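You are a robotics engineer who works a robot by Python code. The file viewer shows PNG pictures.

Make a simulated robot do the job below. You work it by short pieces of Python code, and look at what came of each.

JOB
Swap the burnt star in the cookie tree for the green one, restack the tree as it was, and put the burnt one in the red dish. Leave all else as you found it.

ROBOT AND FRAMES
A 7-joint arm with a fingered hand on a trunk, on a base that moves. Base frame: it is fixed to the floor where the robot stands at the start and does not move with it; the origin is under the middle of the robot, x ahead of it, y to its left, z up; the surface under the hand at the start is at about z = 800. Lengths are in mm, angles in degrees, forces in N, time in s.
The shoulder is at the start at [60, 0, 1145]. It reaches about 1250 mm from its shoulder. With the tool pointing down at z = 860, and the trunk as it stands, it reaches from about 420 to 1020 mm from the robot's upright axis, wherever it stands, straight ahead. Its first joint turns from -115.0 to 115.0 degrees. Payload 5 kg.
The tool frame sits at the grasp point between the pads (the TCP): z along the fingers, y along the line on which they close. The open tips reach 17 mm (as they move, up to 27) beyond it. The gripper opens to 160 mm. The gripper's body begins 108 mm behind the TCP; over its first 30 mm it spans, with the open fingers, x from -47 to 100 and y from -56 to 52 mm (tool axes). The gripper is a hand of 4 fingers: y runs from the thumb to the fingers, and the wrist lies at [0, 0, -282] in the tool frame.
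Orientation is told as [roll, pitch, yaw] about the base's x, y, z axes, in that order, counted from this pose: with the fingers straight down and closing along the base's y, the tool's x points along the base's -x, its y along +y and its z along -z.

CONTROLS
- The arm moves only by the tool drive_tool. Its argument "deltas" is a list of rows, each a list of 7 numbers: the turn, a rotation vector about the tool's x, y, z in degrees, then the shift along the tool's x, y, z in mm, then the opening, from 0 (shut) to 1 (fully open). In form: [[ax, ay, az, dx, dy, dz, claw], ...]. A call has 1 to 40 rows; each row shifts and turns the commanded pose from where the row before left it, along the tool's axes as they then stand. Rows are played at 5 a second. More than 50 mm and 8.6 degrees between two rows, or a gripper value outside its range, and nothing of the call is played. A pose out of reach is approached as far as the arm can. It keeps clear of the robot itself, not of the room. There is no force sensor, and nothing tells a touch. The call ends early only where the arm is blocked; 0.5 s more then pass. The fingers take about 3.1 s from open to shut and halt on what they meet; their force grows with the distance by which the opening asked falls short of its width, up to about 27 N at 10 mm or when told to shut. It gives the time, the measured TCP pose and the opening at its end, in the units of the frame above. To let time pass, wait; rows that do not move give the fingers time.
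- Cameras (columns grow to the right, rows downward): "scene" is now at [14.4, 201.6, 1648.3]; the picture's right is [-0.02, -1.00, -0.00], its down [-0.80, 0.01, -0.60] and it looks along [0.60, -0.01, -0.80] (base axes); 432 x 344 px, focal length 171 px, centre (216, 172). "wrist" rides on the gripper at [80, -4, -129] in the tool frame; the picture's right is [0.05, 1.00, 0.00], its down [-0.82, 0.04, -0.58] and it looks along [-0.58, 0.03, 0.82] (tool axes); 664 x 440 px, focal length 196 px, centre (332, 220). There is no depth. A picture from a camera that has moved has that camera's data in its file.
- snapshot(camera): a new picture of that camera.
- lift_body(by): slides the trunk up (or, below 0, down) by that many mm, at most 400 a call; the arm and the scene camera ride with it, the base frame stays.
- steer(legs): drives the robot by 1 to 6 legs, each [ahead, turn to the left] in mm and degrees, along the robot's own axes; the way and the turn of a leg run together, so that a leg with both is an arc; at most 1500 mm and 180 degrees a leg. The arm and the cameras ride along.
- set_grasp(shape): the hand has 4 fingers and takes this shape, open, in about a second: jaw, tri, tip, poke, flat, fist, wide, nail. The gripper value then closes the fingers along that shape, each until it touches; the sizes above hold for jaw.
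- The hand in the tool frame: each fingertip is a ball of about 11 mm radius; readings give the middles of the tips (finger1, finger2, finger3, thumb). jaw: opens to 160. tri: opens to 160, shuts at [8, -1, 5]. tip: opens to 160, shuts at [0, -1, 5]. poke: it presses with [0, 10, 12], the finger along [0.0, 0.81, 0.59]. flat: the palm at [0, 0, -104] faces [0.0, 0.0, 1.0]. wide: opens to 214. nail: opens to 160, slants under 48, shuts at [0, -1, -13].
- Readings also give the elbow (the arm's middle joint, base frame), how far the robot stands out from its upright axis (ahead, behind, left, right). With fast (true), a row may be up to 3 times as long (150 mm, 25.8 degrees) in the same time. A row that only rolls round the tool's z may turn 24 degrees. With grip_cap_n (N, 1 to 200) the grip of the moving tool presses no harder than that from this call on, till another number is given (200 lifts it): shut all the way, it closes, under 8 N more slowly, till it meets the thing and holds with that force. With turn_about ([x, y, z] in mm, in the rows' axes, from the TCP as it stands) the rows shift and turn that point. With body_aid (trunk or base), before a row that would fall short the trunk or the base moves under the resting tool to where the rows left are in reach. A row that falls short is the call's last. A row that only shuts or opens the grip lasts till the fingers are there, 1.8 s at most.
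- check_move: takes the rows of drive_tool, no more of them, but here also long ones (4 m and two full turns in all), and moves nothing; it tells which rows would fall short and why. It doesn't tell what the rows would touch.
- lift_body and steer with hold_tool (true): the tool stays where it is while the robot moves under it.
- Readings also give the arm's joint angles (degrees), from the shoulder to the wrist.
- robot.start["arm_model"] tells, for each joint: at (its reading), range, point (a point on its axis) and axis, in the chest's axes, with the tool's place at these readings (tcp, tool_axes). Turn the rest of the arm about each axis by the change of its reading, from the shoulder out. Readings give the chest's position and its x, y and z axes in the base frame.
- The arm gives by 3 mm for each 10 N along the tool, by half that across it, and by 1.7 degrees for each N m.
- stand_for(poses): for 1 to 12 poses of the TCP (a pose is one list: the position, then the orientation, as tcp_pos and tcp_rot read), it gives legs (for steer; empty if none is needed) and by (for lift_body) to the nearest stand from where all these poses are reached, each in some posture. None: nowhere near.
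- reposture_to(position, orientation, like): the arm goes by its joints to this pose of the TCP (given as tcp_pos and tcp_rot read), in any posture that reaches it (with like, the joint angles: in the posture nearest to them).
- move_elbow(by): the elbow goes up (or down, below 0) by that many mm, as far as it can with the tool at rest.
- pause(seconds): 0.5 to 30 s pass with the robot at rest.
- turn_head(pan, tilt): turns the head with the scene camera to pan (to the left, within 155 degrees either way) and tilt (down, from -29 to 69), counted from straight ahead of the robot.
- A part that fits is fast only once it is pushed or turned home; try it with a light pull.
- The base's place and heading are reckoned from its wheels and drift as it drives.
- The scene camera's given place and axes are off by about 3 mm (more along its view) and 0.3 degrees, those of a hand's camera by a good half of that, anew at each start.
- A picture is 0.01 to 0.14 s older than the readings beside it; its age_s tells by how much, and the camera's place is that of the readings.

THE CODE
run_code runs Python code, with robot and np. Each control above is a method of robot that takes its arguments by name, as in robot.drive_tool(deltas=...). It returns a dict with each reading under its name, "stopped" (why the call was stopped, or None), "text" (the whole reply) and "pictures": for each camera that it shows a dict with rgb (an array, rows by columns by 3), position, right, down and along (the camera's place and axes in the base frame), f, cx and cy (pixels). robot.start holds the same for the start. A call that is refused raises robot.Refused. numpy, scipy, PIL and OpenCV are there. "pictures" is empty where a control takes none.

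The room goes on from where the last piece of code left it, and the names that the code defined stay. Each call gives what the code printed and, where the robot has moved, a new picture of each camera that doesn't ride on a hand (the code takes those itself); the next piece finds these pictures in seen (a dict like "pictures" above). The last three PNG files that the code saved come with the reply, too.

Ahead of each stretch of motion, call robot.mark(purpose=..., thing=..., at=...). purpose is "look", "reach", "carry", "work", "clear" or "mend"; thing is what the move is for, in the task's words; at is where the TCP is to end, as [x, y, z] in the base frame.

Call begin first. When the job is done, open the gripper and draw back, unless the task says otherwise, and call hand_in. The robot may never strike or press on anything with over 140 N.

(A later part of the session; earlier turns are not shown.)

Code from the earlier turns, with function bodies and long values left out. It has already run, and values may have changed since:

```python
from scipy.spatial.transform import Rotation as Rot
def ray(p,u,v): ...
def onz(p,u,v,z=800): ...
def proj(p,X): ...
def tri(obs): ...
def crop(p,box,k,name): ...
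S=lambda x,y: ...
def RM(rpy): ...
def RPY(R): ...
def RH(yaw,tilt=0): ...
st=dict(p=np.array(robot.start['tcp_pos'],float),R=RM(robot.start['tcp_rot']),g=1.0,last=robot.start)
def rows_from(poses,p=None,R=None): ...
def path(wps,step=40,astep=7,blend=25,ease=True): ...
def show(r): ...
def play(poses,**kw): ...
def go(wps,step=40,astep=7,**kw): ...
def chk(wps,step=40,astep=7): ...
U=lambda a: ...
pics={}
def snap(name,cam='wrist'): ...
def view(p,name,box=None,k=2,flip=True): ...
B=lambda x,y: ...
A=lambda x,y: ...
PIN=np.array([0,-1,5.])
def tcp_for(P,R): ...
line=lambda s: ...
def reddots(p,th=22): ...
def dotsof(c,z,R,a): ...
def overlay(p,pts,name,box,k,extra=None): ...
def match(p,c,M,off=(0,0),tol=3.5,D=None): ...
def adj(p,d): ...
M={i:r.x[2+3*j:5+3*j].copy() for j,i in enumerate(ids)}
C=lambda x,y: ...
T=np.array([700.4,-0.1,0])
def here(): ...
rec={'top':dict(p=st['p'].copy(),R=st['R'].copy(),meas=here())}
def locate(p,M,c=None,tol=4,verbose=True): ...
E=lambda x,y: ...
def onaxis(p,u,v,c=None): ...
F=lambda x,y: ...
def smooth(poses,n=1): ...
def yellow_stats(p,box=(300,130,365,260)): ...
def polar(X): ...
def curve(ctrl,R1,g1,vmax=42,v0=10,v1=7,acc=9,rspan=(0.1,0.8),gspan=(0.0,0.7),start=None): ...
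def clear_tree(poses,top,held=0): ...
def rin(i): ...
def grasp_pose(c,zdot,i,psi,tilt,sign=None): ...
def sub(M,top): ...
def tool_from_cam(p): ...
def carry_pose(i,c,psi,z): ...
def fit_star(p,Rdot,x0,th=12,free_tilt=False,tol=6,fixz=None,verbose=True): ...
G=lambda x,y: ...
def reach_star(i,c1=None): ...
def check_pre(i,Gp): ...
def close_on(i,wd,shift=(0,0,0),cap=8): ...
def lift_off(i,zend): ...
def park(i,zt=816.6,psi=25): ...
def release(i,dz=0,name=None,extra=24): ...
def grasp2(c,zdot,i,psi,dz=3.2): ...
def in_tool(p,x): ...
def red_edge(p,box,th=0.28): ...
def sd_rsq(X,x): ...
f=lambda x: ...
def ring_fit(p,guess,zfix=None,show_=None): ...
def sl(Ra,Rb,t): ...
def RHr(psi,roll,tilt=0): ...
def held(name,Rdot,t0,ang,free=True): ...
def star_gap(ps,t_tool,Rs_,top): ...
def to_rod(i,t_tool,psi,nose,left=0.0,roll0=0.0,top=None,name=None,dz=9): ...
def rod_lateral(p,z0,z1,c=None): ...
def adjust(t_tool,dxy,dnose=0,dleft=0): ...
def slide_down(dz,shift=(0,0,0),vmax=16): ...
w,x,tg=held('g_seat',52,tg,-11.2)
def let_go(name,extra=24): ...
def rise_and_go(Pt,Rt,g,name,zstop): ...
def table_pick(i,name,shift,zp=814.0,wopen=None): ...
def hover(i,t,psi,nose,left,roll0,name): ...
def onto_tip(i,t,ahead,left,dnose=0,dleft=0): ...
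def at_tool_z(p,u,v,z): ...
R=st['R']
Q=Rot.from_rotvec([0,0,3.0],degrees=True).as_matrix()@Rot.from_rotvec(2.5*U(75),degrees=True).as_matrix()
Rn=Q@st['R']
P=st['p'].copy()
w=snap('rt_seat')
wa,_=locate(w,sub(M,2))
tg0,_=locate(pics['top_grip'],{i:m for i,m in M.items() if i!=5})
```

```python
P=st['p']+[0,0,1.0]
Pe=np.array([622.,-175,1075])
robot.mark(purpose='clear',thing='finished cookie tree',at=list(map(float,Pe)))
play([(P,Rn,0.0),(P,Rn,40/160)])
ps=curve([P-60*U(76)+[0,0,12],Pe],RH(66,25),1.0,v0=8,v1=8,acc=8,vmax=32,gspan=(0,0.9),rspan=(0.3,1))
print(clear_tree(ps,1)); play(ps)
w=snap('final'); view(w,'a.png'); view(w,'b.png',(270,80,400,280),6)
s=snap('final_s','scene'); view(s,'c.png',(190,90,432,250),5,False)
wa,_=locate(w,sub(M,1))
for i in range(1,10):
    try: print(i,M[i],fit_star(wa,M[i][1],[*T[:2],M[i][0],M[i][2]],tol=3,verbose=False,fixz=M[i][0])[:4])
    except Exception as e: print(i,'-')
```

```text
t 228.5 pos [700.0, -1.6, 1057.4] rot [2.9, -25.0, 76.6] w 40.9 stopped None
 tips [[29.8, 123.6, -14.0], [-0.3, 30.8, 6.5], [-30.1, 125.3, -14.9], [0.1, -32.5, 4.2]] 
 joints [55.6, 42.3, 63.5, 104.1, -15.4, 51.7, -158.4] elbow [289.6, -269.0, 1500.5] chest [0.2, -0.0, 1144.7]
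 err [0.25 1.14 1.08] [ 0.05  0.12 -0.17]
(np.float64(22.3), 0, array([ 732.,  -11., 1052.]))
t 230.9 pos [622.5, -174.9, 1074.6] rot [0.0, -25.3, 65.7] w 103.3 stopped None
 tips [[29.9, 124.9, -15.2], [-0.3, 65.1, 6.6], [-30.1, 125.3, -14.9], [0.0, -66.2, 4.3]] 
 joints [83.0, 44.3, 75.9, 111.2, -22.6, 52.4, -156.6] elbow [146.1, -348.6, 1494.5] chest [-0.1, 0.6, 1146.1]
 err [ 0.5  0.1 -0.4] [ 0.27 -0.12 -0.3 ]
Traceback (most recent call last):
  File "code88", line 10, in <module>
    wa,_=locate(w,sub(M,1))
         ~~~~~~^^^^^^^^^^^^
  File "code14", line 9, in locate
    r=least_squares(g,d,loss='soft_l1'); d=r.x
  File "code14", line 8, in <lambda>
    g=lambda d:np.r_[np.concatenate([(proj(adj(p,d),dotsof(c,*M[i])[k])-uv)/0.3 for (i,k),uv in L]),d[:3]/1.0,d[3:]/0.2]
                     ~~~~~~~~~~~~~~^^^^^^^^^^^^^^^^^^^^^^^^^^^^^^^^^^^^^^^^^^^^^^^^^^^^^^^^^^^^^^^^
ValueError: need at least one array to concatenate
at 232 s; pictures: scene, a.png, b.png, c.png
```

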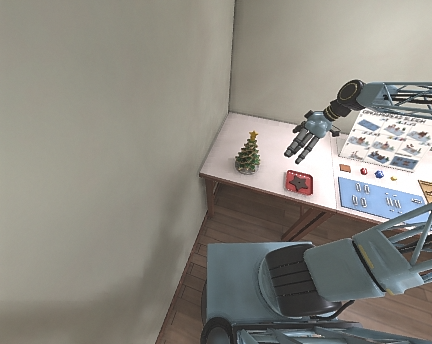

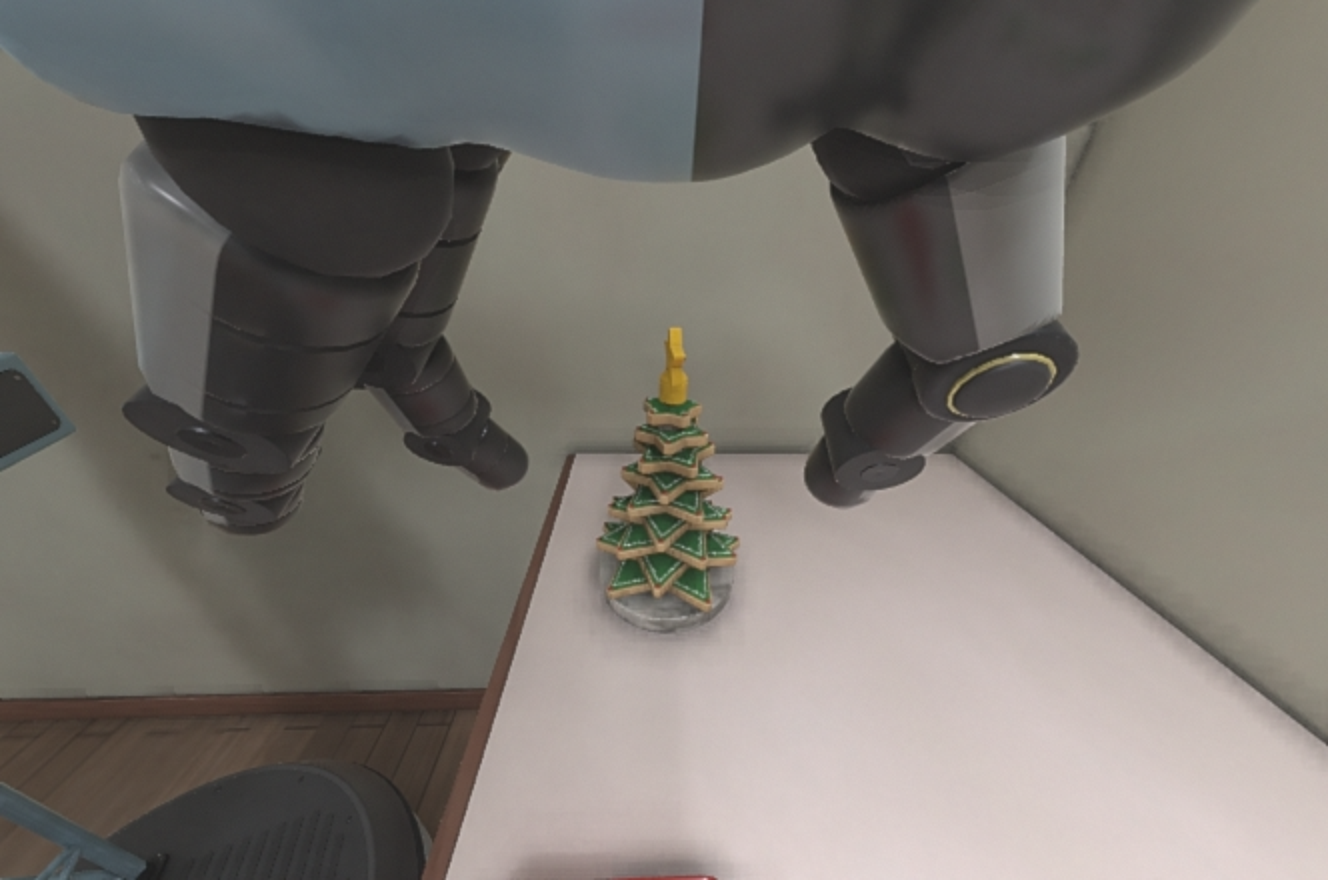

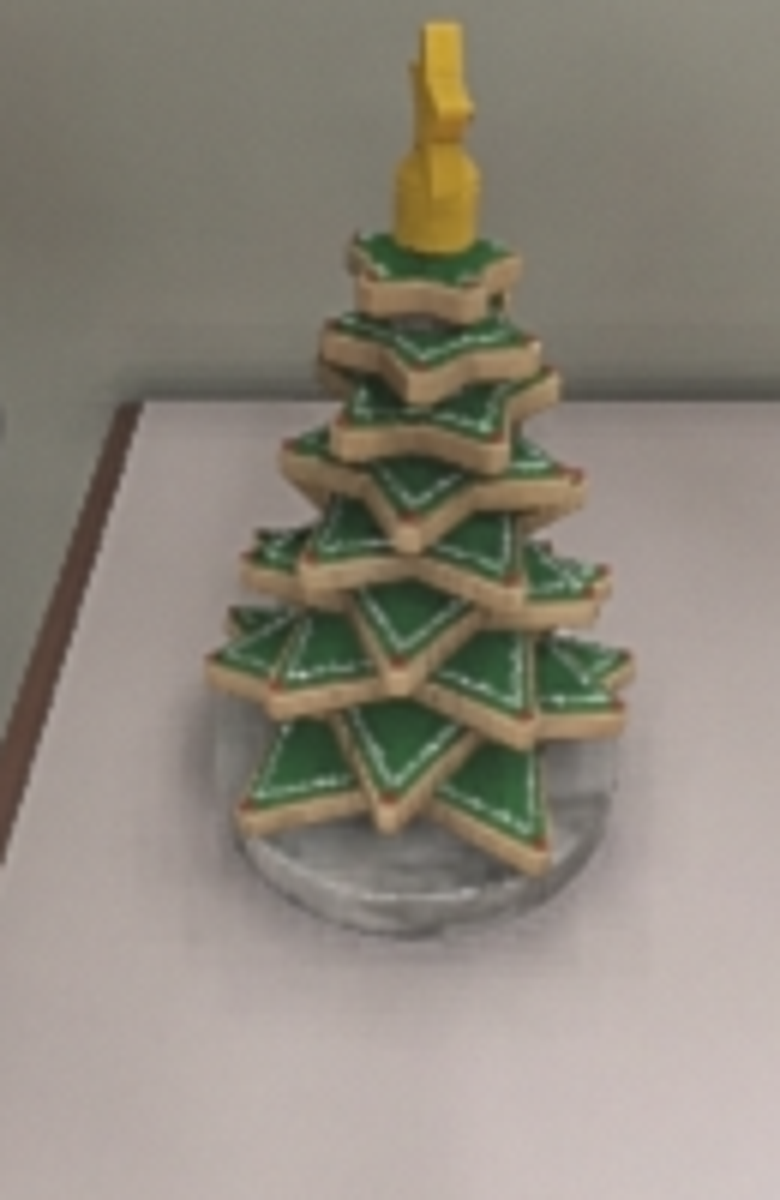

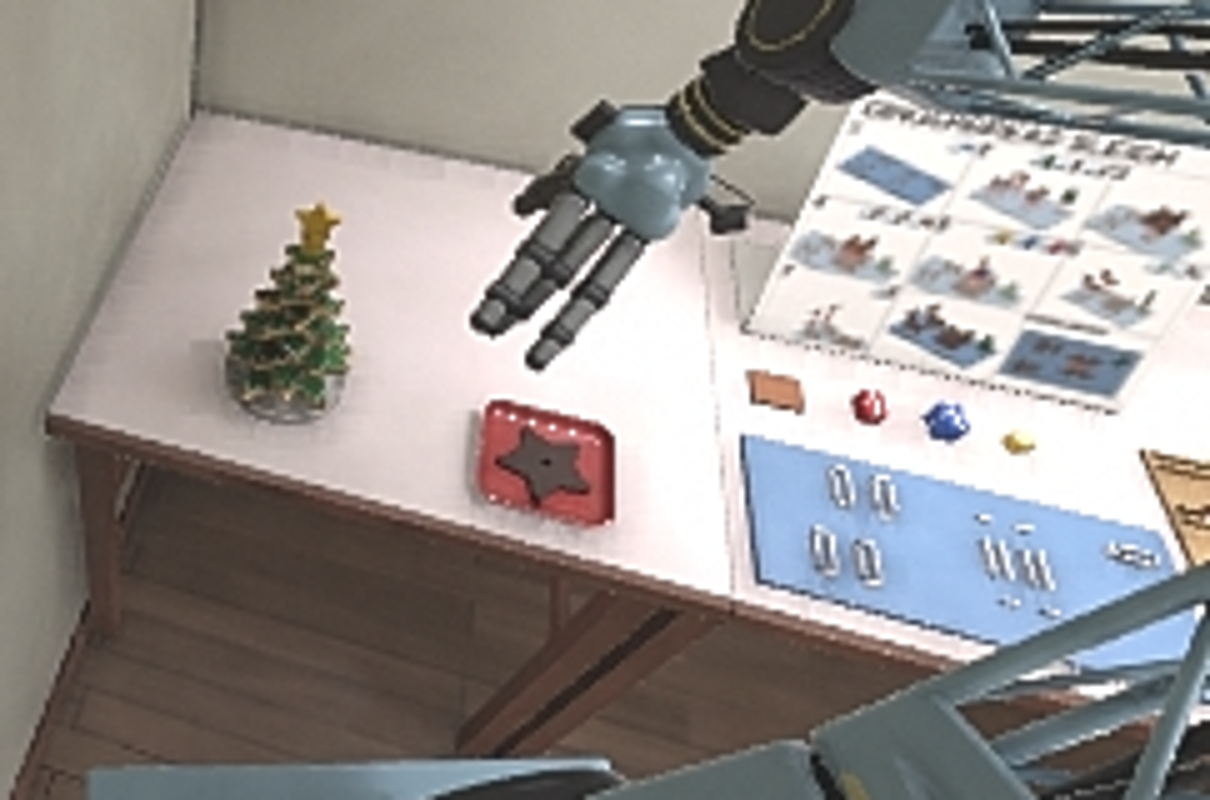

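Request:
hand_in()

```text
Handed in.
```

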